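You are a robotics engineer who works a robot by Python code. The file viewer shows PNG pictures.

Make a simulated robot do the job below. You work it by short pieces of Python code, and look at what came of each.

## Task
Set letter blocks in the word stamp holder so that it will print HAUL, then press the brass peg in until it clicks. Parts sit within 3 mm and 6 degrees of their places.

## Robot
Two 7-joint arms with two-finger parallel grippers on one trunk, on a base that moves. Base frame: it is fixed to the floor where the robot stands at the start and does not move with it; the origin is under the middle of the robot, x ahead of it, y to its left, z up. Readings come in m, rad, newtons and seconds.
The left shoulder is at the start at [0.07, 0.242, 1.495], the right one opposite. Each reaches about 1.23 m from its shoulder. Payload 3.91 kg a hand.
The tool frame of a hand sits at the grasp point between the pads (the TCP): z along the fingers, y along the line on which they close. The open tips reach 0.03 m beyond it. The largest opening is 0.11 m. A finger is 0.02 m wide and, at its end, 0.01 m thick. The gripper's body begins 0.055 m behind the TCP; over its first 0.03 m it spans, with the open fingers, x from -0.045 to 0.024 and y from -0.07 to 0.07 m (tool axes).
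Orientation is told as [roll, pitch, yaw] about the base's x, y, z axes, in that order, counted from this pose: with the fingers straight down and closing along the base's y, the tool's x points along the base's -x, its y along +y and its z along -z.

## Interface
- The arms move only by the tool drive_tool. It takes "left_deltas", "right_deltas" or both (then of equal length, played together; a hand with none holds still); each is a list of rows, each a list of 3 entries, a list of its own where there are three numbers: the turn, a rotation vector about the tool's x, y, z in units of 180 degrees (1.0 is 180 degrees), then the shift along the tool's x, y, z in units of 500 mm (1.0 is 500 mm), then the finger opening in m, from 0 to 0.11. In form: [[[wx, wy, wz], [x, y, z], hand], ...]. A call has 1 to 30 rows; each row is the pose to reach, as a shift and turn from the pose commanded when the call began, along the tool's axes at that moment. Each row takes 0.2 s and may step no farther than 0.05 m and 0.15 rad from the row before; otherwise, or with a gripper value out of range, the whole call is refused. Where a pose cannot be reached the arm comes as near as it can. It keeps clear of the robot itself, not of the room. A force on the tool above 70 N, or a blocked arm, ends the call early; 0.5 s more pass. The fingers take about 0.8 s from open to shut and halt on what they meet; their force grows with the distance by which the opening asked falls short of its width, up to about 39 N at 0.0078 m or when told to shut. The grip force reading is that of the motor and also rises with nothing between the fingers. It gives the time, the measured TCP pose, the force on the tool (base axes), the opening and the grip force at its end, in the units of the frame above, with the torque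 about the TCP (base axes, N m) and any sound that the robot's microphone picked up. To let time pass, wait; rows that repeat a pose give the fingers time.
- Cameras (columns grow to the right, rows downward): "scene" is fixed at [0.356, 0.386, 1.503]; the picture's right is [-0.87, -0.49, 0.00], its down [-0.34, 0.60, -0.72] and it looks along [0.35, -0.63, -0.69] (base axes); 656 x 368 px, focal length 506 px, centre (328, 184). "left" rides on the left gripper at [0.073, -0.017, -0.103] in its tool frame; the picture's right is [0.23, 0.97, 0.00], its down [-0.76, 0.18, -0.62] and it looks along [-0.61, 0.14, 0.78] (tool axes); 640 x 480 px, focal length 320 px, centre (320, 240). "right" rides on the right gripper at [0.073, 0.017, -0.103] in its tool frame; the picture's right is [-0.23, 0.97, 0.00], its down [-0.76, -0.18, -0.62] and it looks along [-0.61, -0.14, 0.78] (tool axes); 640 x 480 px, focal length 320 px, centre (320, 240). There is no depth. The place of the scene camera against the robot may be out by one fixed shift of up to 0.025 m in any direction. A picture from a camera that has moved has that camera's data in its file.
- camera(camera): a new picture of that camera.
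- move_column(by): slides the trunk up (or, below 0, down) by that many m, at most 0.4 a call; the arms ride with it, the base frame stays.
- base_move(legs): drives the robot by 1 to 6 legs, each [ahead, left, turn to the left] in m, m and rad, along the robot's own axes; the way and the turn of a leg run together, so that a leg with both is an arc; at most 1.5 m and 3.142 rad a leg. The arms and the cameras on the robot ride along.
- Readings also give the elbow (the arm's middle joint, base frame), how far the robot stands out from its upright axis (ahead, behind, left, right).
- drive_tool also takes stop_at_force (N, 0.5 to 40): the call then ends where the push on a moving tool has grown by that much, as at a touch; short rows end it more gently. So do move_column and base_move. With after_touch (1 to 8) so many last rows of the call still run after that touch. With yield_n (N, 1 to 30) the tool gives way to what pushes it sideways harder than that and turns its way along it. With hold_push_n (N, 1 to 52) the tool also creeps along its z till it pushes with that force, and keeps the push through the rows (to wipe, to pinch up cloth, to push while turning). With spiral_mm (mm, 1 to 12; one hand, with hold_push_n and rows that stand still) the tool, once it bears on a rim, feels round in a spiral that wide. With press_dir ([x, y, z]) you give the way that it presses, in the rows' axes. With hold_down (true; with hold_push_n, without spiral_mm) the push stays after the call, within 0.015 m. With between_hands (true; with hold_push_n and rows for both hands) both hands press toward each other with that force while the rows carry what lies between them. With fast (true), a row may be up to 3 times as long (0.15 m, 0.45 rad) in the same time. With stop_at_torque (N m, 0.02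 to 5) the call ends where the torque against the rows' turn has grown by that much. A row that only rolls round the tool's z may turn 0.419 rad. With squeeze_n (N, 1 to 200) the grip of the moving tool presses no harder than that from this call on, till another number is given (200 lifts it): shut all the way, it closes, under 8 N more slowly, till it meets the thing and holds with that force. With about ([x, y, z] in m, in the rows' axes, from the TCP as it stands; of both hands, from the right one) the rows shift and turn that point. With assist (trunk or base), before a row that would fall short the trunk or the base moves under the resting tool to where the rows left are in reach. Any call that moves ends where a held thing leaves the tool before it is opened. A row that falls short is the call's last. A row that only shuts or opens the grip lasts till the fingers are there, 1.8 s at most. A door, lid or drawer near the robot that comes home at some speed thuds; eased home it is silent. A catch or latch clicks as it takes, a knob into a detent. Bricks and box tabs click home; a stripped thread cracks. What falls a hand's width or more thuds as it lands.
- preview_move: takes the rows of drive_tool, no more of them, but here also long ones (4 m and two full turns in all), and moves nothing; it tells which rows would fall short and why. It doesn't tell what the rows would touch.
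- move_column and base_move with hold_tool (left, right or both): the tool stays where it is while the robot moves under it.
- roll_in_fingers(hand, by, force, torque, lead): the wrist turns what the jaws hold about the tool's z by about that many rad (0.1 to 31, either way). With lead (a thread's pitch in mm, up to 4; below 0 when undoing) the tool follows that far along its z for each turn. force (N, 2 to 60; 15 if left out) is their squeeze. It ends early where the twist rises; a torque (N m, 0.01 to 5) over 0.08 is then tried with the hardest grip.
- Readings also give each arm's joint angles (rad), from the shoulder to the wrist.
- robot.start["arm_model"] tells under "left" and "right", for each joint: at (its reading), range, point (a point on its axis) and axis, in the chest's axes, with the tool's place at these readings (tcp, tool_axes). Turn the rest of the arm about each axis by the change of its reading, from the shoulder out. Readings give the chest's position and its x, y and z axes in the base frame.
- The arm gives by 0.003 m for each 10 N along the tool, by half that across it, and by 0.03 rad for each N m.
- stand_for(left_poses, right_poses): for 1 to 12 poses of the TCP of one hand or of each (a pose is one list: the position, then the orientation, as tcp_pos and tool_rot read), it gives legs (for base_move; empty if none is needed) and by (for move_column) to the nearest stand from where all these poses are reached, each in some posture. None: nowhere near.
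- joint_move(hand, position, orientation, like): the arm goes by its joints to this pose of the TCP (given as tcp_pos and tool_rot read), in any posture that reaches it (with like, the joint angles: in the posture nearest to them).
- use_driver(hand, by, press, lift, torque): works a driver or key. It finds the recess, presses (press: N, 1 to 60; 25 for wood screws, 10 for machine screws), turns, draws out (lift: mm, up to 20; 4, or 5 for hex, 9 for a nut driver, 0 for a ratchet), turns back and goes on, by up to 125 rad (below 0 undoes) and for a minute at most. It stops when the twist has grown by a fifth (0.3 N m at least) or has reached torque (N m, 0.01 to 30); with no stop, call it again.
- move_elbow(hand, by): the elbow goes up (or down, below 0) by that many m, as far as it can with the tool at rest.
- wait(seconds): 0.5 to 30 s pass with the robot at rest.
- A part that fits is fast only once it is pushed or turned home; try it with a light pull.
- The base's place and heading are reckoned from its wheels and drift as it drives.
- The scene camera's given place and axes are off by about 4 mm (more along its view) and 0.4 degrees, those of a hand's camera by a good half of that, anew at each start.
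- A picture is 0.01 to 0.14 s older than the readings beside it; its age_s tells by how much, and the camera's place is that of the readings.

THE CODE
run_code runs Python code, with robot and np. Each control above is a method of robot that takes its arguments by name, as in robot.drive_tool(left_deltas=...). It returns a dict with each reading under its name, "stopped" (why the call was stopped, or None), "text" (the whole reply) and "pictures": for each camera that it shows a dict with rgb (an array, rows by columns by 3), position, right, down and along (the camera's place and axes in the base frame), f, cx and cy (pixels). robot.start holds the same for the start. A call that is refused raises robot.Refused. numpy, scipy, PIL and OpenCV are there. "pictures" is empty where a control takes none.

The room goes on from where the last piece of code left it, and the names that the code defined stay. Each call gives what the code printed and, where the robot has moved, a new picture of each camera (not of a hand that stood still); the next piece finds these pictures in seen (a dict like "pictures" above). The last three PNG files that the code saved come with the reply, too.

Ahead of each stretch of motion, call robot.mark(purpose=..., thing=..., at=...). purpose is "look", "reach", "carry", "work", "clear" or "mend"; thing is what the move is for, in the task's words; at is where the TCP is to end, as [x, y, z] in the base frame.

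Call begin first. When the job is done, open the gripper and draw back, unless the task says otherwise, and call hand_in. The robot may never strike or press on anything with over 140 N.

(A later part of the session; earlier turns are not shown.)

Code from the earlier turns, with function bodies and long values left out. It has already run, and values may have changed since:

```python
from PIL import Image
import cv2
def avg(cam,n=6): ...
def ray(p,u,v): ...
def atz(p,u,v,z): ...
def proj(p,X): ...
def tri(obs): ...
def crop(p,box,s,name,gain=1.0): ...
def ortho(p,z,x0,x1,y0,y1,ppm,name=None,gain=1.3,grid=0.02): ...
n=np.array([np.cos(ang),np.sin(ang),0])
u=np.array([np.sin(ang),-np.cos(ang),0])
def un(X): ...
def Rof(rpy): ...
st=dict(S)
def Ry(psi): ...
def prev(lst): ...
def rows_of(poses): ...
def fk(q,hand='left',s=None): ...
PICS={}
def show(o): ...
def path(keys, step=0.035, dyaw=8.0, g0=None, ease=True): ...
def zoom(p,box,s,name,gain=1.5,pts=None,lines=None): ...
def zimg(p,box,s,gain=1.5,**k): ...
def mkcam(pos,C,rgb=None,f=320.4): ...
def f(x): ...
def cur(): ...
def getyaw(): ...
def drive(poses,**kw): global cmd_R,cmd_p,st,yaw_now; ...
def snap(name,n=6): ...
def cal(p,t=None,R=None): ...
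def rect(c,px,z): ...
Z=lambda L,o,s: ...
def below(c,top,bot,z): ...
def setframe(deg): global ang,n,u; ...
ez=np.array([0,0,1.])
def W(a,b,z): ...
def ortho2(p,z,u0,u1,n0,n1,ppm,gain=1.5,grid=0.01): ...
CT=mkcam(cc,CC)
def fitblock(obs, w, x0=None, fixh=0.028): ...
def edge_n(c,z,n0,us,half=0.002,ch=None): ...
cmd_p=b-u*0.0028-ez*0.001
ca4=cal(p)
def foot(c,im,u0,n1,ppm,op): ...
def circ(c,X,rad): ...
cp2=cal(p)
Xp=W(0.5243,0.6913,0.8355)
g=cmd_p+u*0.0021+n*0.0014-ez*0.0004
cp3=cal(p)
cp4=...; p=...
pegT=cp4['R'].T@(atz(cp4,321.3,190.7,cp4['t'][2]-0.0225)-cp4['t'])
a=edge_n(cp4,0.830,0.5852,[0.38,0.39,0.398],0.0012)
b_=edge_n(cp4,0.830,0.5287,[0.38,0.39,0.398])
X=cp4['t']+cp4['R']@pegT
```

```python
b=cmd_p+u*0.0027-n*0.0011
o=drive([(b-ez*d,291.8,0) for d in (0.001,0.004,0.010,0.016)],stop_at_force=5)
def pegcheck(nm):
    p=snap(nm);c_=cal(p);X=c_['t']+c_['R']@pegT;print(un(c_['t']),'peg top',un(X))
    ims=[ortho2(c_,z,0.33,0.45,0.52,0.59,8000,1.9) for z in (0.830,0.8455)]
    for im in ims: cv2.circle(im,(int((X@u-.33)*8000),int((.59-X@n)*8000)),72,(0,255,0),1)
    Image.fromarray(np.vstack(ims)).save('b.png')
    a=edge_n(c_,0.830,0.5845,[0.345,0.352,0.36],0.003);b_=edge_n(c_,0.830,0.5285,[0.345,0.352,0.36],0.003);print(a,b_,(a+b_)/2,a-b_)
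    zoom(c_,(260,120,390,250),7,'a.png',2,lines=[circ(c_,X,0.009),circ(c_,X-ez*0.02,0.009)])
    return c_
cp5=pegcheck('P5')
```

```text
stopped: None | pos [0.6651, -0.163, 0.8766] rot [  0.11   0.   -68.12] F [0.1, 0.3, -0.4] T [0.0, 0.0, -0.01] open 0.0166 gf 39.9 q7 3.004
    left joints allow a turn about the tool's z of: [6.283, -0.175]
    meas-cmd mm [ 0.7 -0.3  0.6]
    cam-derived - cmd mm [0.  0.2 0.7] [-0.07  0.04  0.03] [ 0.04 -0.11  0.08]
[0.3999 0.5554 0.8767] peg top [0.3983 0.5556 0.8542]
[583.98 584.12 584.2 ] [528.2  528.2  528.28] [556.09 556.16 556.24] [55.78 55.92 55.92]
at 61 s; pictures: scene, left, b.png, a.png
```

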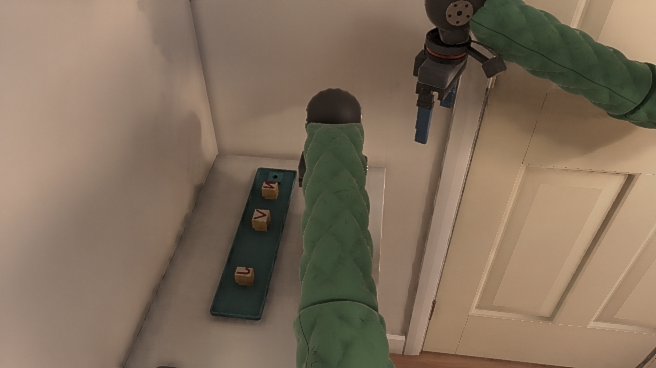

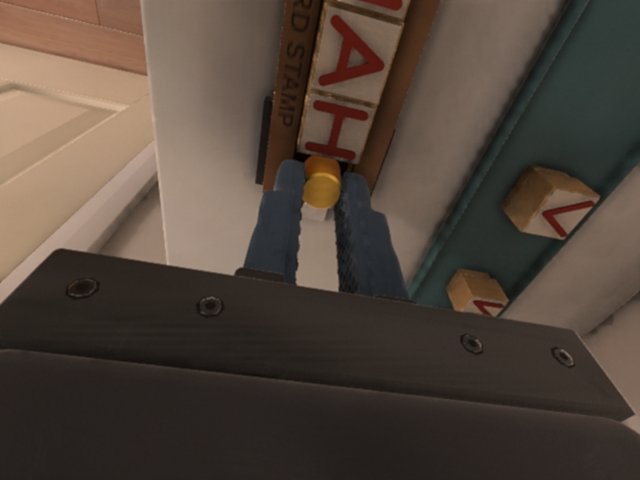

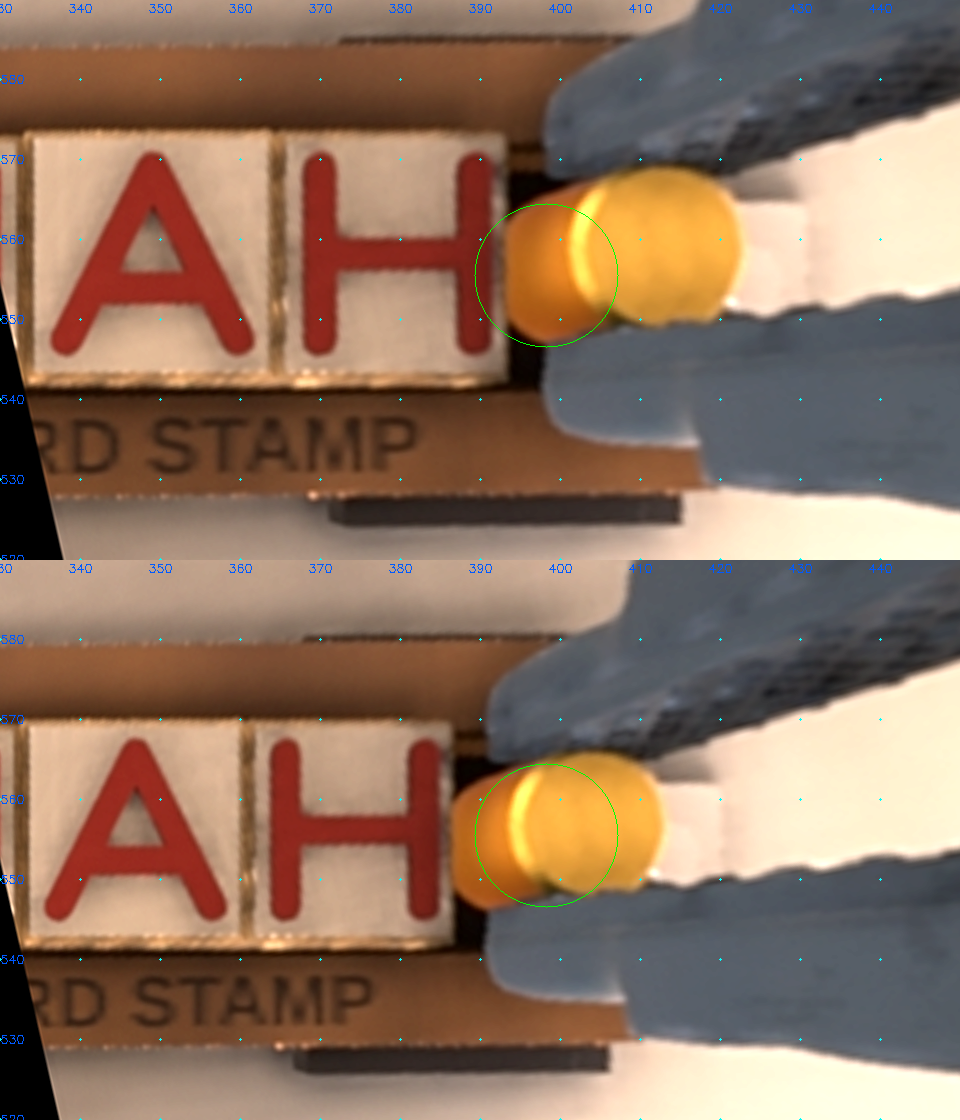

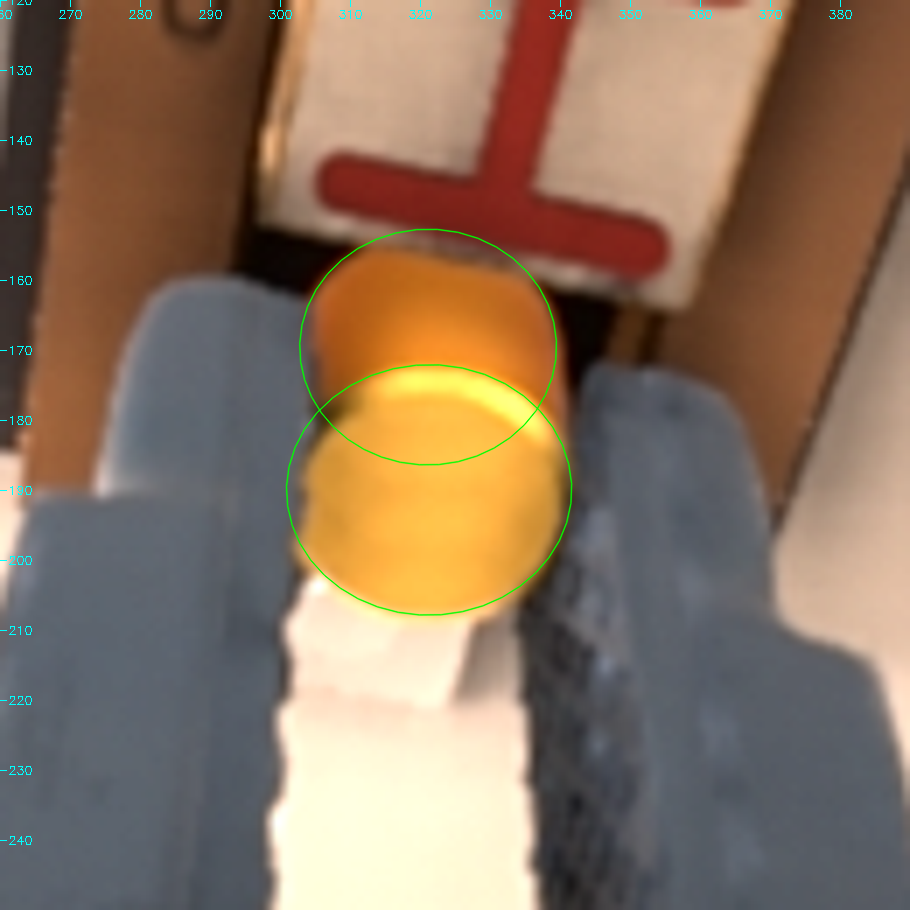

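```python
b=cmd_p-u*0.0004+n*0.0007
o=drive([(b-ez*d,291.8,0) for d in (0.001,0.003,0.005,0.007,0.009,0.011,0.013,0.015,0.0165)],stop_at_force=7)
cp6=pegcheck('P6')
```

```text
stopped: stopped in row 8 (left hand): the force on the tool changed by as much as was asked; the commanded pose now lies on the row's line, as far along as the tool got | pos [0.665, -0.1623, 0.867] rot [  0.23   0.   -68.12] F [0.9, 1.9, -1.9] T [0.06, -0.1, -0.03] open 0.0166 gf 39.2 q7 3.0
    left joints allow a turn about the tool's z of: [6.283, -0.175]
    stopped in row 8 (left hand): the force on the tool changed by as much as was asked; the commanded pose now lies on the row's line, as far along as the tool got
    meas-cmd mm [ 0.1 -0.3  7.5]
    cam-derived - cmd mm [1.2 0.6 7.9] [ 0.07 -0.08  0.06] [ 0.09 -0.21  0.08]
[0.3994 0.5565 0.8672] peg top [0.3977 0.5567 0.8447]
[584.65 584.8  584.88] [528.58 528.65 528.72] [556.615 556.725 556.8  ] [56.07 56.15 56.16]
at 63 s; pictures: scene, left, b.png, a.png
```

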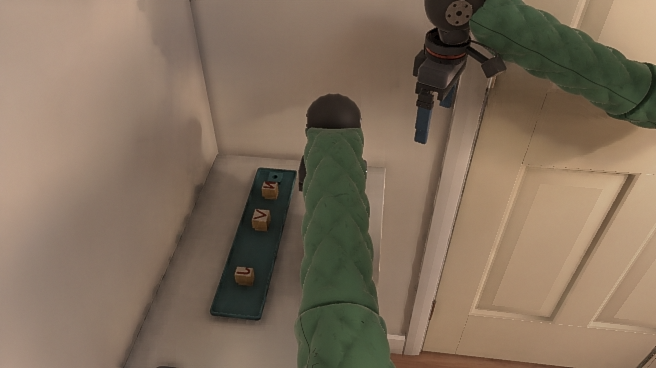

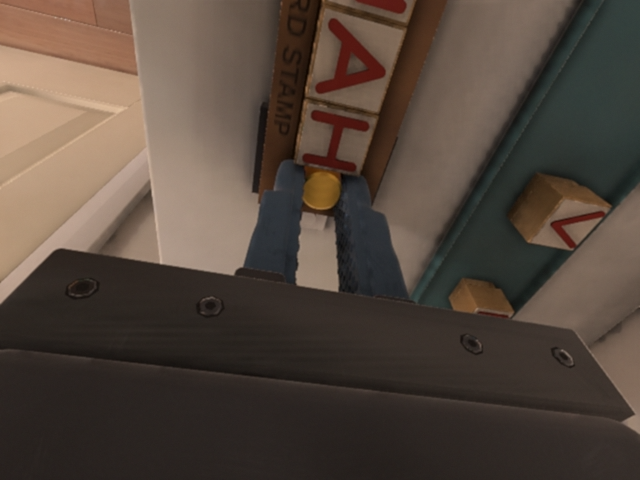

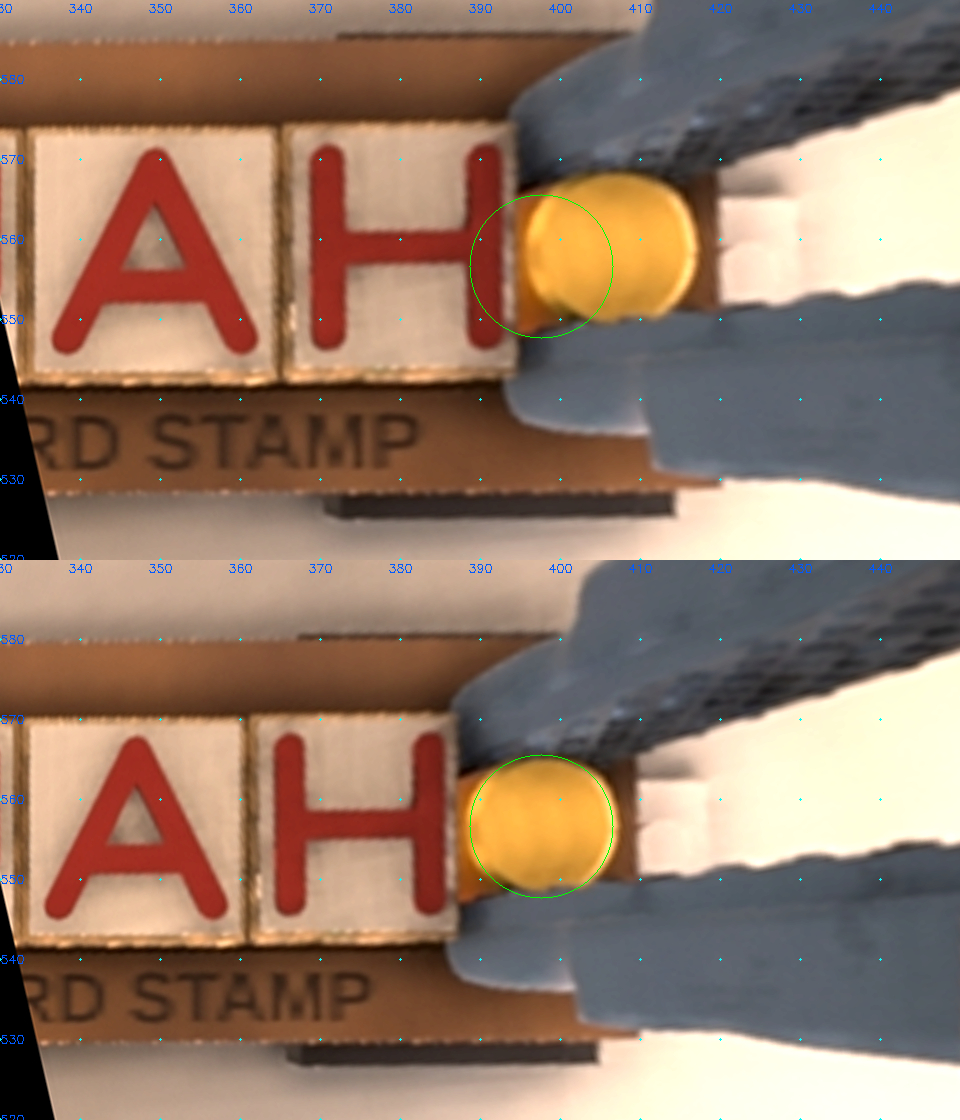

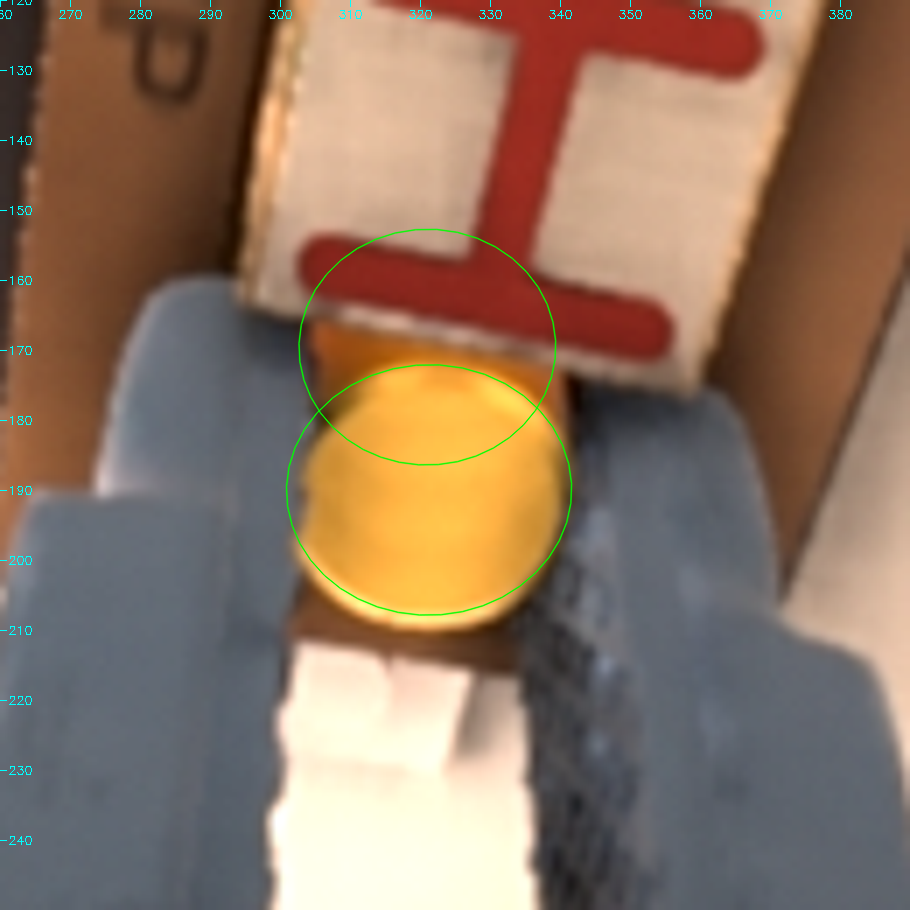

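```python
X5=CT
def circT(X,rad): return proj(CT,[X+rad*np.array([np.cos(t),np.sin(t),0]) for t in np.linspace(0,2*np.pi,41)])
Image.fromarray(np.hstack([zimg(PICS[k],(295,150,350,220),9,1.4,pts=circT(pegT,0.009)[::2]) for k in ('P4','P5','P6')])).save('a.png')
Image.fromarray(np.hstack([zimg(PICS[k],(270,10,430,240),4.5,1.7) for k in ('P5','P6')])).save('b.png')
for k in ('P3','P4','P5','P6'): print(k,PICS[k]['rgb'][168:181,319:324,1].mean(1).round(),PICS[k]['rgb'][203:214,319:324,0].mean(1).round(),PICS[k]['rgb'][203:214,319:324,2].mean(1).round())
```

```text
P3 [ 61.  61.  59.  64.  99. 137. 145. 135. 110.  98.  99. 100.  98.] [140. 141. 140. 141. 148. 146.  96.  47.  40.  39.  45.] [38. 38. 38. 39. 52. 68. 48. 30. 40. 43. 44.]
P4 [ 71.  72.  72.  74.  94. 121. 129. 123. 106.  98.  98.  99.  98.] [144. 144. 144. 143. 149. 156. 141. 131. 133. 133. 135.] [ 39.  39.  39.  40.  54.  79.  85.  91.  99. 100. 102.]
P5 [ 69.  71.  72.  75.  93. 118. 125. 120. 103.  95.  96.  96.  95.] [140. 140. 140. 139. 143. 151. 145. 138. 136. 137. 138.] [ 38.  38.  37.  39.  52.  77.  91.  98. 102. 103. 104.]
P6 [57. 53. 54. 62. 79. 85. 86. 89. 93. 95. 96. 96. 95.] [140. 141. 141. 141. 153. 159. 118.  70.  60.  61.  60.] [37. 37. 38. 38. 52. 69. 46. 17. 19. 24. 26.]
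at 63 s; pictures: a.png, b.png
```

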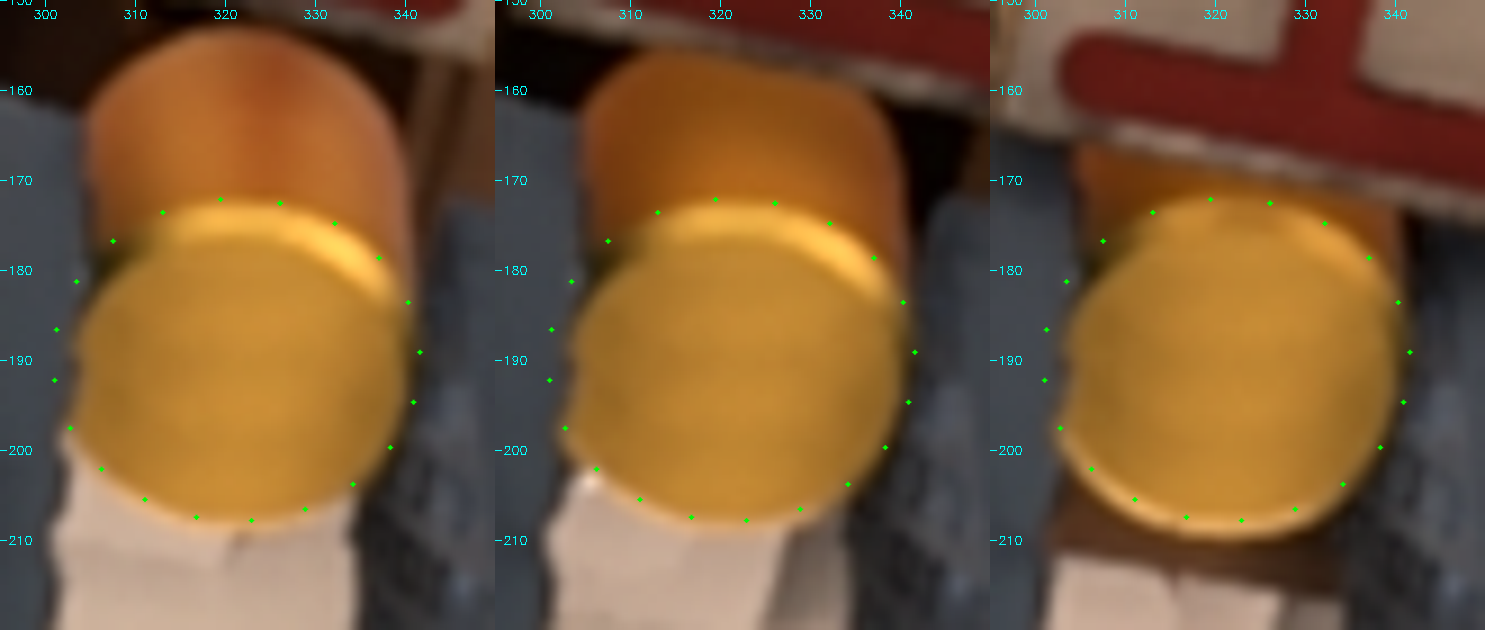

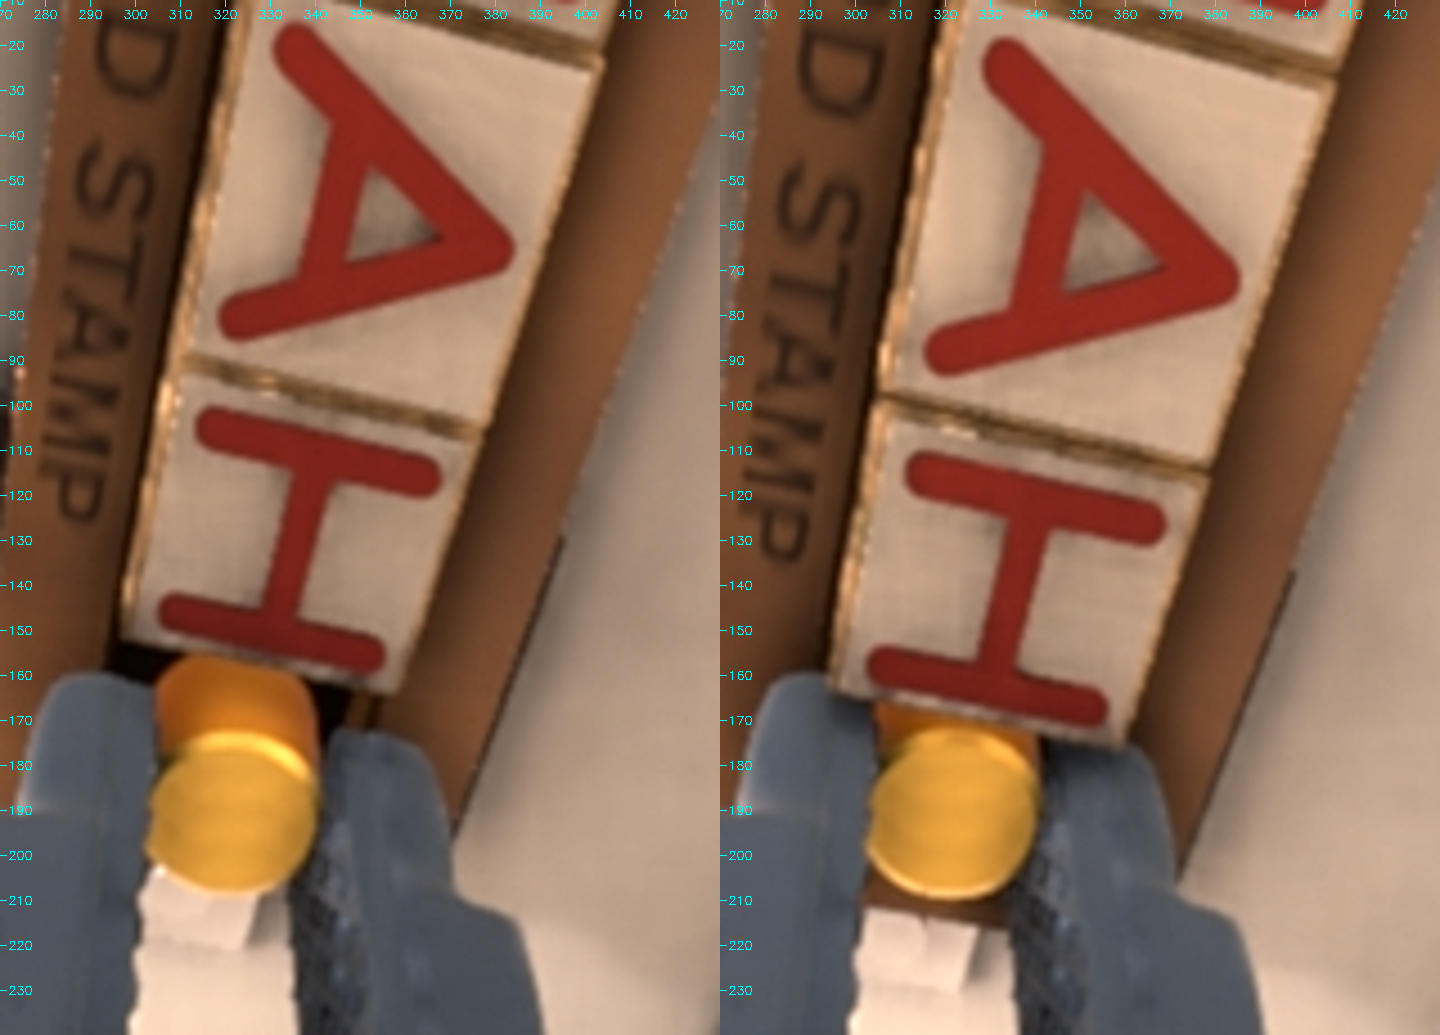

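```python
o=robot.wait(seconds=0.5);st=o;show(o)
cp7=pegcheck('P7')
zoom(ca4,(170,70,260,210),8,'c.png',3.2)
```

```text
stopped: None | pos [0.6648, -0.1623, 0.8674] rot [  0.23   0.   -68.12] F [2.4, 1.6, -2.1] T [0.05, -0.11, 0.01] open 0.0166 gf 39.3 q7 3.0
    left_mean force: [1.96, 1.09, -1.96]
    right_mean force: [-0.28, 0.04, 0.1]
    cam-derived - cmd mm [1.1 0.6 8.4] [ 0.04 -0.17  0.05] [ 0.09 -0.21  0.08]
[0.3993 0.5563 0.8676] peg top [0.3977 0.5565 0.8451]
[584.65 584.65 584.65] [528.28 528.35 528.35] [556.465 556.5   556.5  ] [56.37 56.3  56.3 ]
at 63 s; pictures: scene, b.png, a.png, c.png
```

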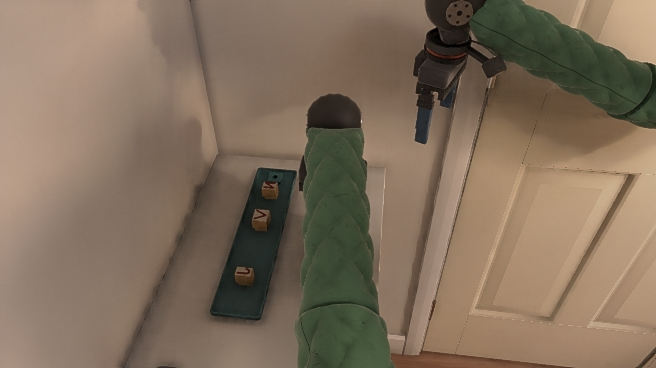

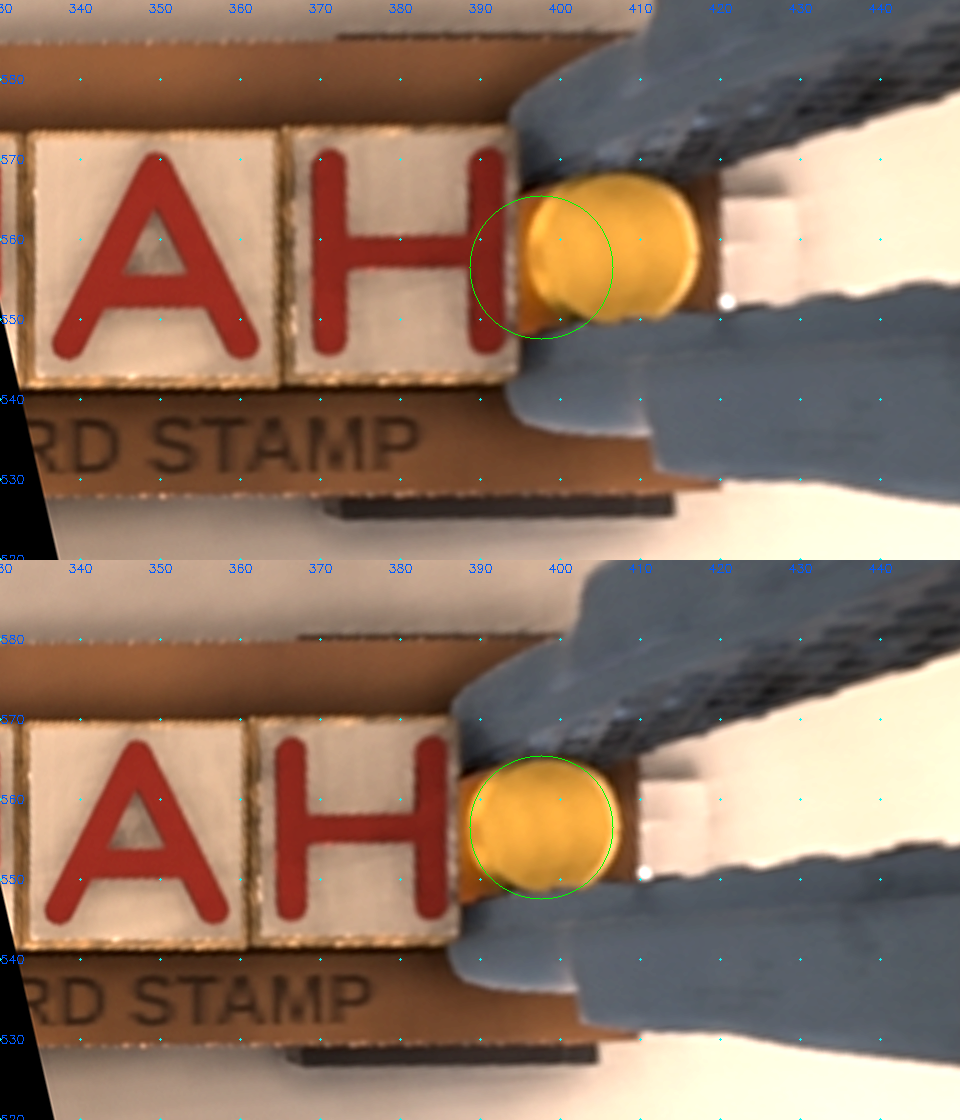

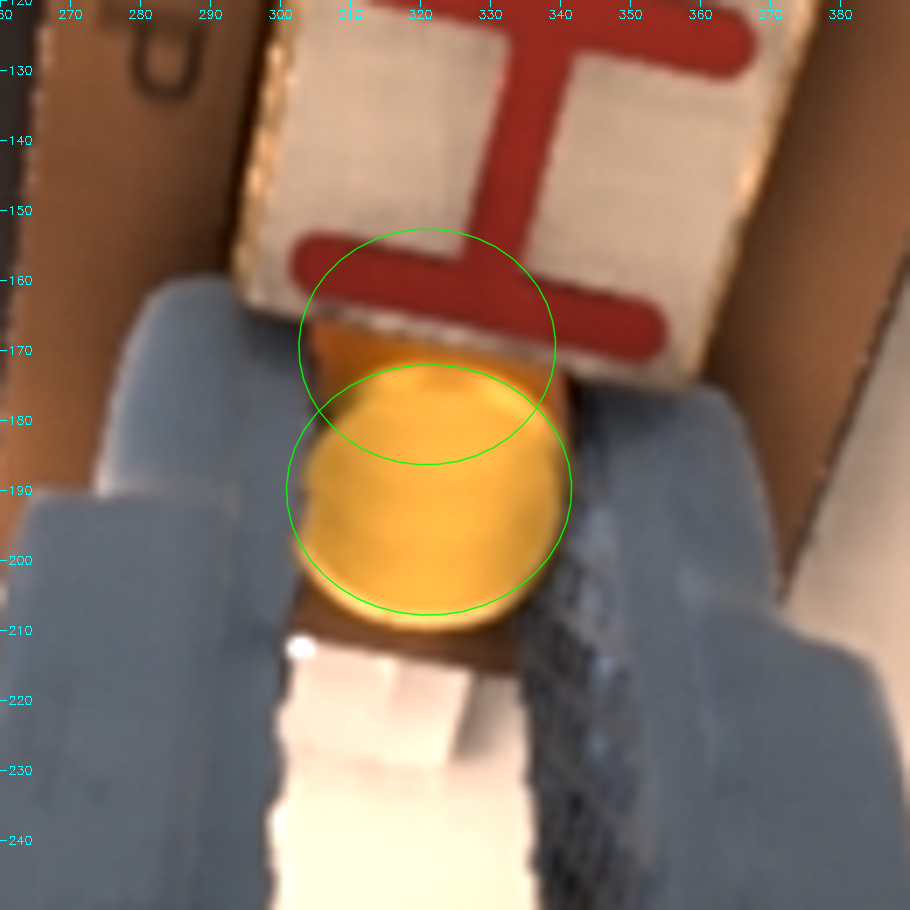

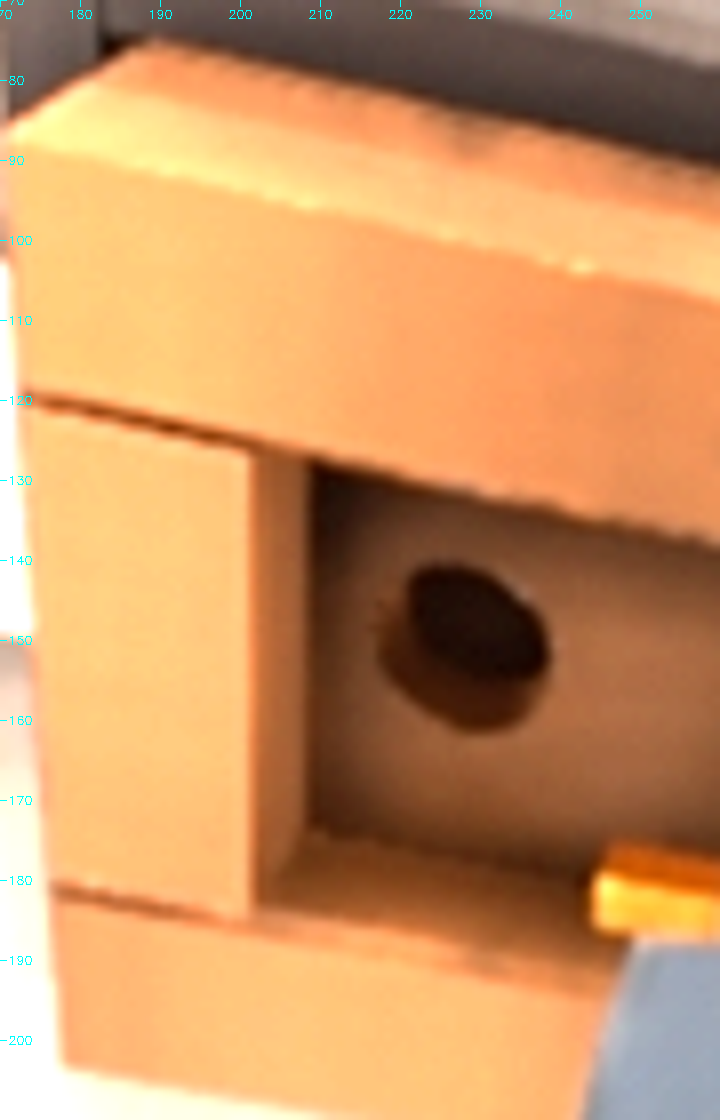

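```python
cmd_p[2]=0.8668
b=cmd_p+n*0.0004+u*0.0002
robot.mark(purpose='work',thing='brass peg',at=(b-ez*0.007).tolist())
o=drive([(b-ez*0.0015*k,291.8,0) for k in range(1,11)],stop_at_force=28)
cp8=pegcheck('P8')
```

```text
stopped: None | pos [0.6668, -0.1635, 0.8614] rot [  0.23   0.17 -68.18] F [-0.5, 4.1, 17.6] T [0.26, 0.06, -0.02] open 0.0166 gf 39.2 q7 2.993
    left joints allow a turn about the tool's z of: [6.283, -0.175]
    heard: snap
    meas-cmd mm [ 1.4 -1.4  9.6]
    cam-derived - cmd mm [ 1.2 -0.6 10.4] [ 0.33 -0.03  0.01] [ 0.24 -0.15  0.02]
[0.401  0.557  0.8618] peg top [0.3992 0.5573 0.8393]
[584.88 585.02 585.02] [529.25 529.17 529.17] [557.065 557.095 557.095] [55.63 55.85 55.85]
at 65 s; pictures: scene, left, b.png, a.png
```

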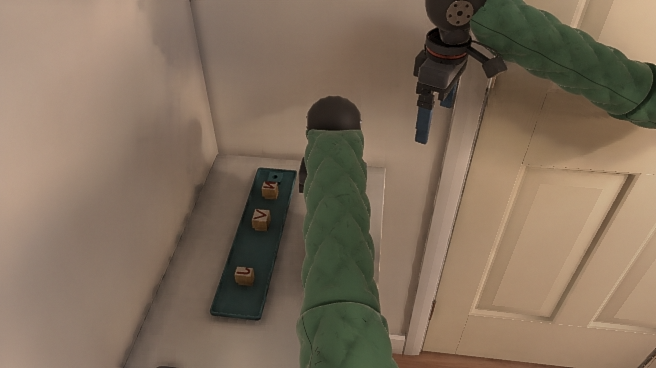

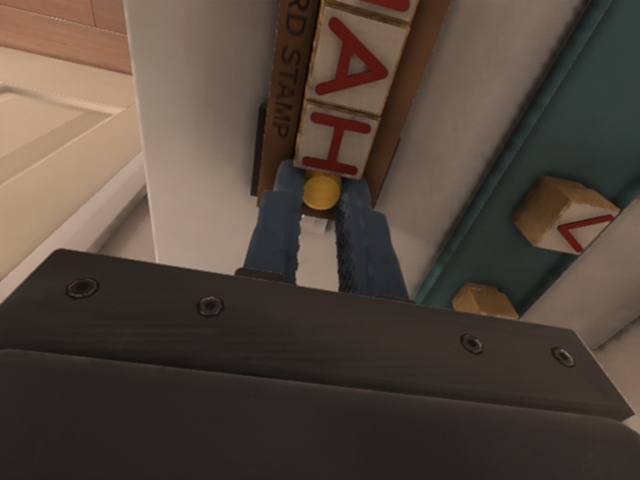

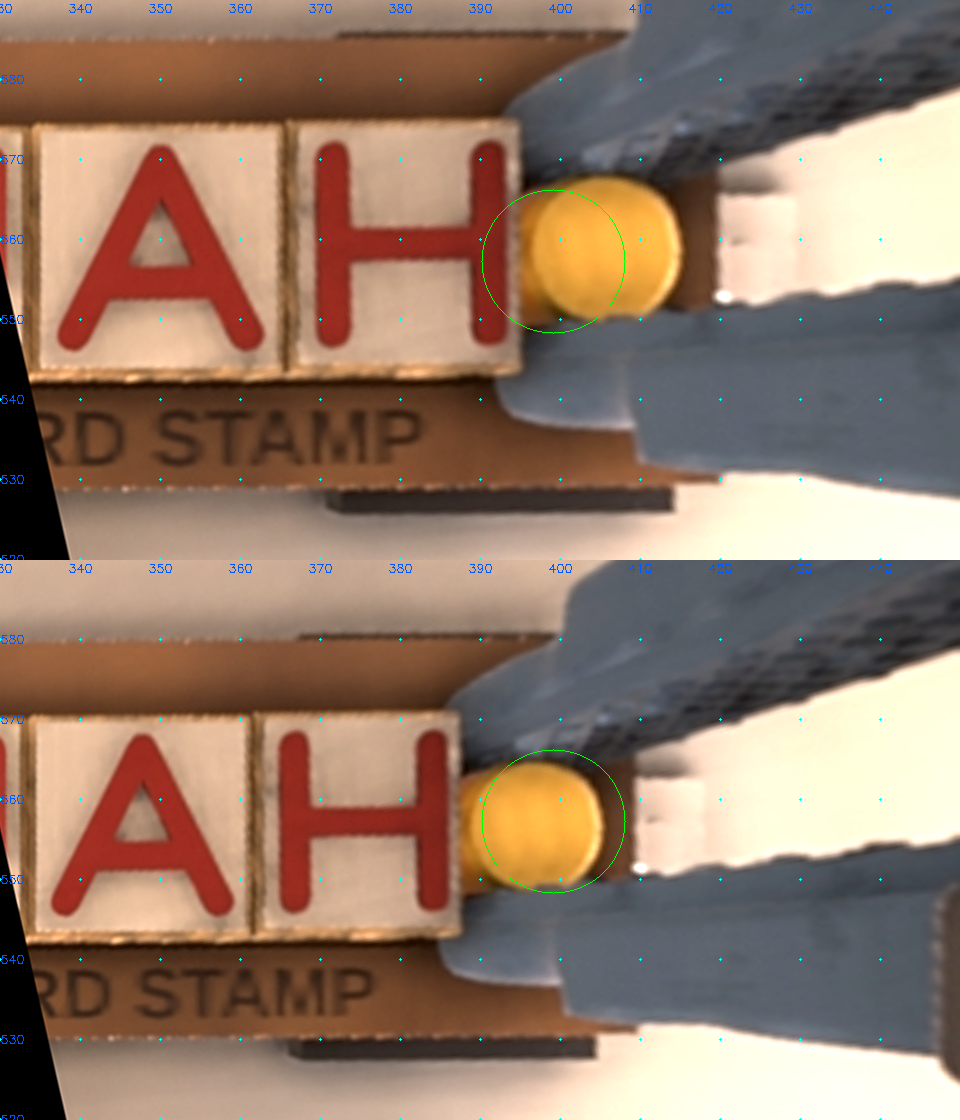

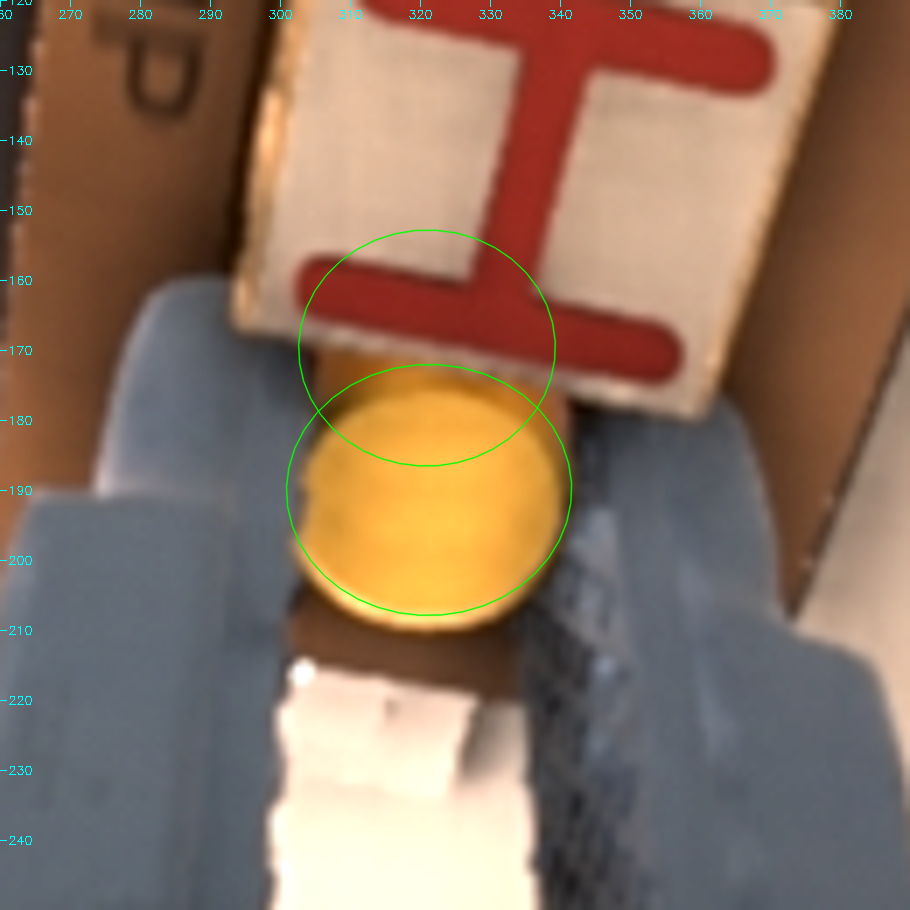

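```python
b=cmd_p+n*0.0003+u*0.0003
robot.mark(purpose='work',thing='brass peg',at=[b[0],b[1],0.863])
o=drive([(np.r_[b[:2],z],291.8,0) for z in (0.856,0.860,0.862,0.8635,0.8635)])
cp9=pegcheck('P9')
```

```text
stopped: None | pos [0.6658, -0.1647, 0.8652] rot [  0.23  -0.11 -68.18] F [1.9, 0.8, -1.9] T [0.03, -0.09, 0.01] open 0.0166 gf 39.0 q7 2.998
    left joints allow a turn about the tool's z of: [6.283, -0.175]
    meas-cmd mm [ 0.1 -2.5  1.7]
    cam-derived - cmd mm [-0.2 -1.2  4.1] [-0.02 -0.24 -0.09] [-0.02 -0.26  0.02]
[0.4015 0.5557 0.8664] peg top [0.3999 0.556  0.8439]
[584.58 584.65 584.8 ] [527.37 527.45 527.37] [555.975 556.05  556.085] [57.21 57.2  57.43]
at 67 s; pictures: scene, left, b.png, a.png
```

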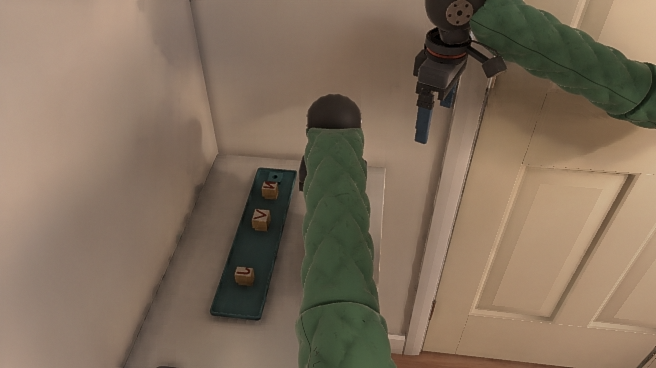

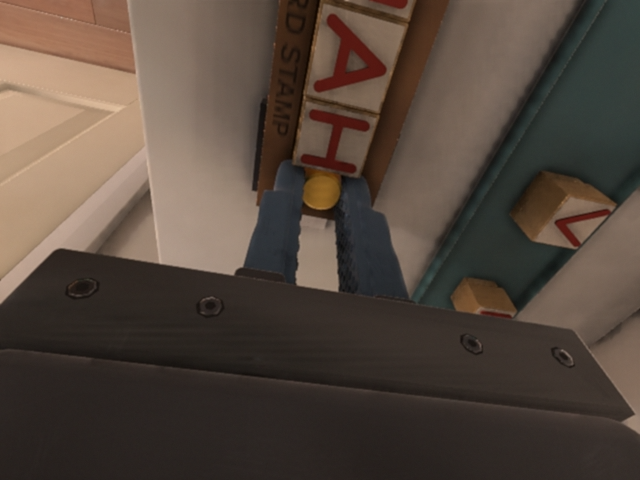

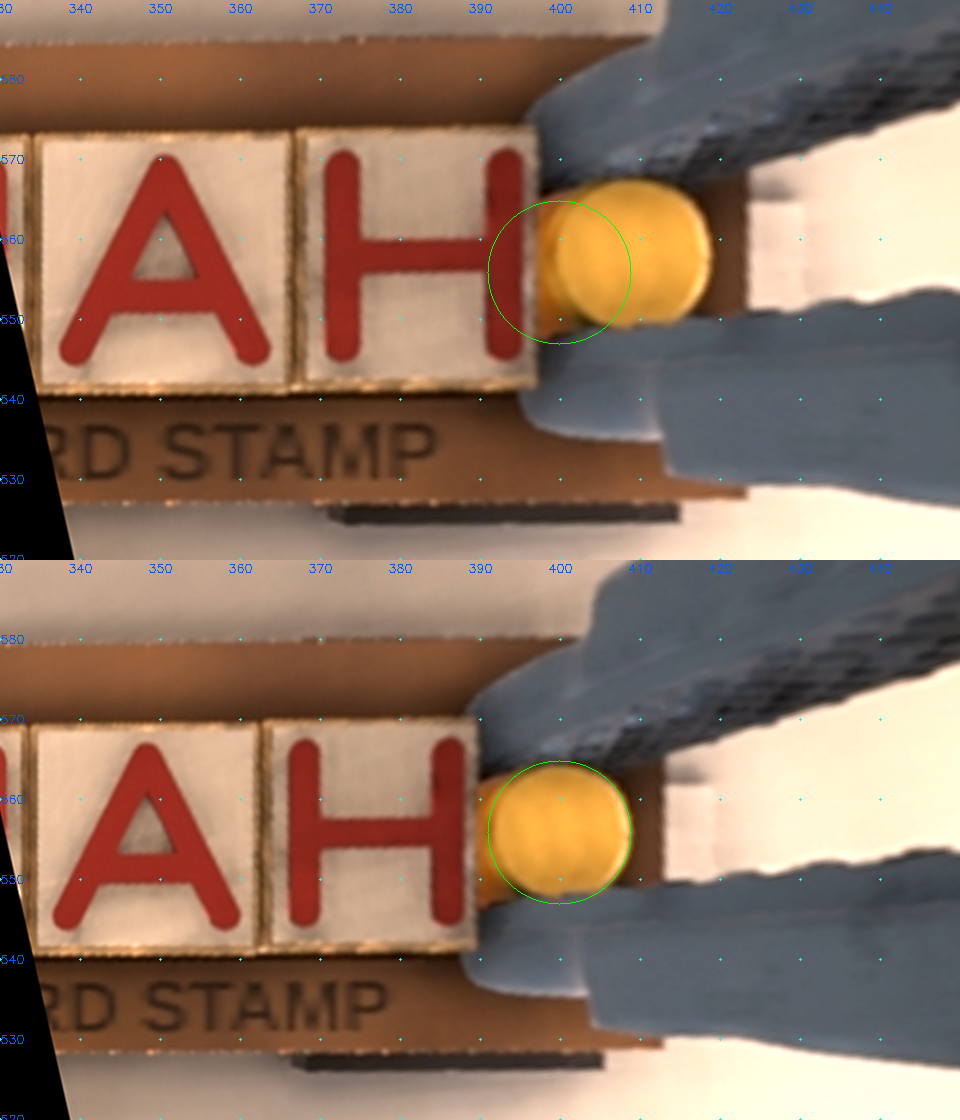

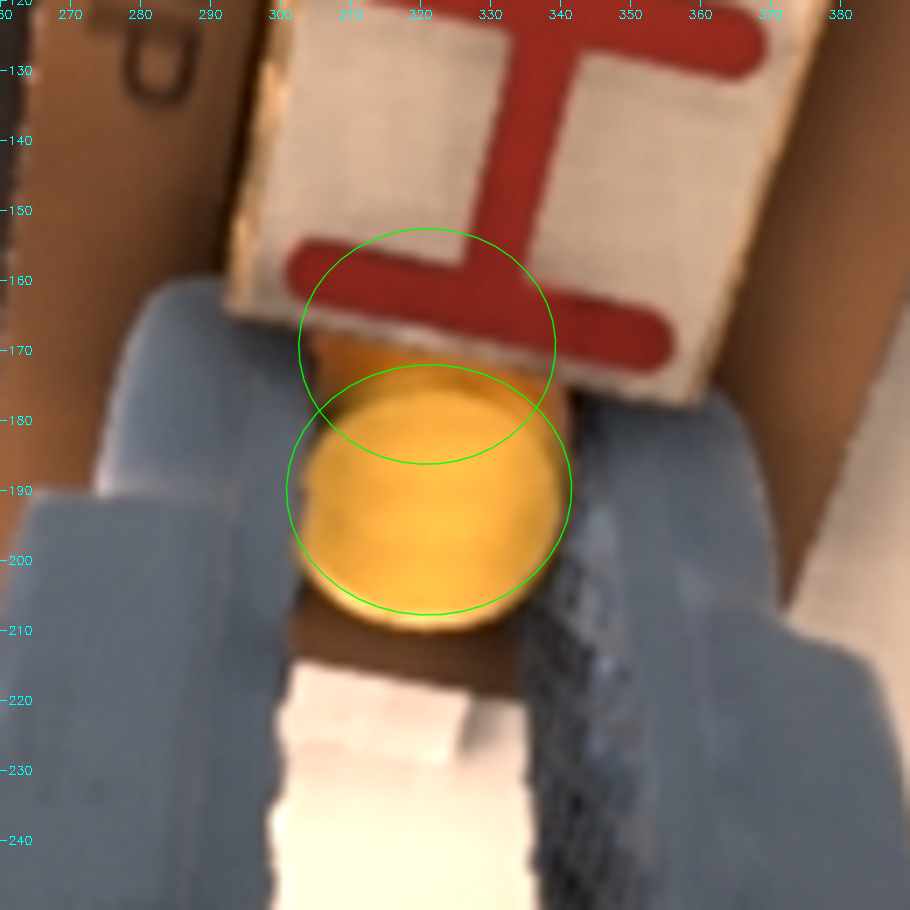

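```python
b=np.r_[cmd_p[:2],0.8585]
drive([(b+ez*0.002,291.8,0),(b,291.8,0)])
h=W(0.335,0.56,1.0)
robot.mark(purpose='clear',thing='brass peg',at=h.tolist())
drive([(b,291.8,0.04)])
p=snap('P10')
pp=[(b+ez*0.006+u*0.0005,291.8,0.04)]+path([(b+ez*0.05+u*0.001,291.8,0.04),(h,280,0.06)],g0=0.04,step=0.03)
drive(pp)
p=snap('F',8);cf=cal(p);print(un(cf['t']))
Image.fromarray(np.vstack([ortho2(cf,z,0.25,0.45,0.515,0.595,5500,1.6) for z in (0.830,0.8455)]+[ortho2(cf,0.8455,0.25,0.45,0.515,0.595,5500,1.6,0)[:,::-1]])).save('a.png')
rr=avg('right',8);zoom(rr,(460,40,640,200),6,'b.png',1.8)
zoom(PICS['P10'],(250,110,400,250),6,'c.png',1.8)
```

```text
stopped: None | pos [0.6663, -0.1639, 0.8607] rot [  0.11   0.   -68.18] F [0.3, 1.9, 3.0] T [0.14, -0.05, 0.01] open 0.0166 gf 38.9 q7 2.995
    left joints allow a turn about the tool's z of: [6.283, -0.175]
    meas-cmd mm [ 0.6 -1.7  2.2]
stopped: None | pos [0.6664, -0.1638, 0.8607] rot [  0.     0.17 -68.07] F [-0.1, -0.1, -1.2] T [-0.03, 0.03, 0.01] open 0.0405 gf 0.1 q7 2.995
    left_mean force: [0.01, -0.21, -0.65]
    right_mean force: [0.1, -0.06, -0.08]
    left joints allow a turn about the tool's z of: [6.283, -0.175]
    meas-cmd mm [ 0.7 -1.6  2.2]
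    cam-derived - cmd mm [ 0.3 -0.5  4.5] [ 0.06  0.16 -0.01] [0.16 0.06 0.13]
stopped: None | pos [0.6449, -0.1038, 1.0006] rot [  0.46  -0.11 -80.16] F [-0.3, -0.4, -0.3] T [0.02, 0.03, -0.01] open 0.0606 gf 0.0 q7 2.885
    left joints allow a turn about the tool's z of: [6.283, -0.349]
    meas-cmd mm [ 0.2 -3.   0.6]
    cam-derived - cmd mm [ 0.9 -1.4  2.1] [ 0.15 -0.29 -0.12] [-0.03 -0.47 -0.16]
[0.3372 0.5597 1.0013]
at 71 s; pictures: scene, left, a.png, b.png, c.png
```

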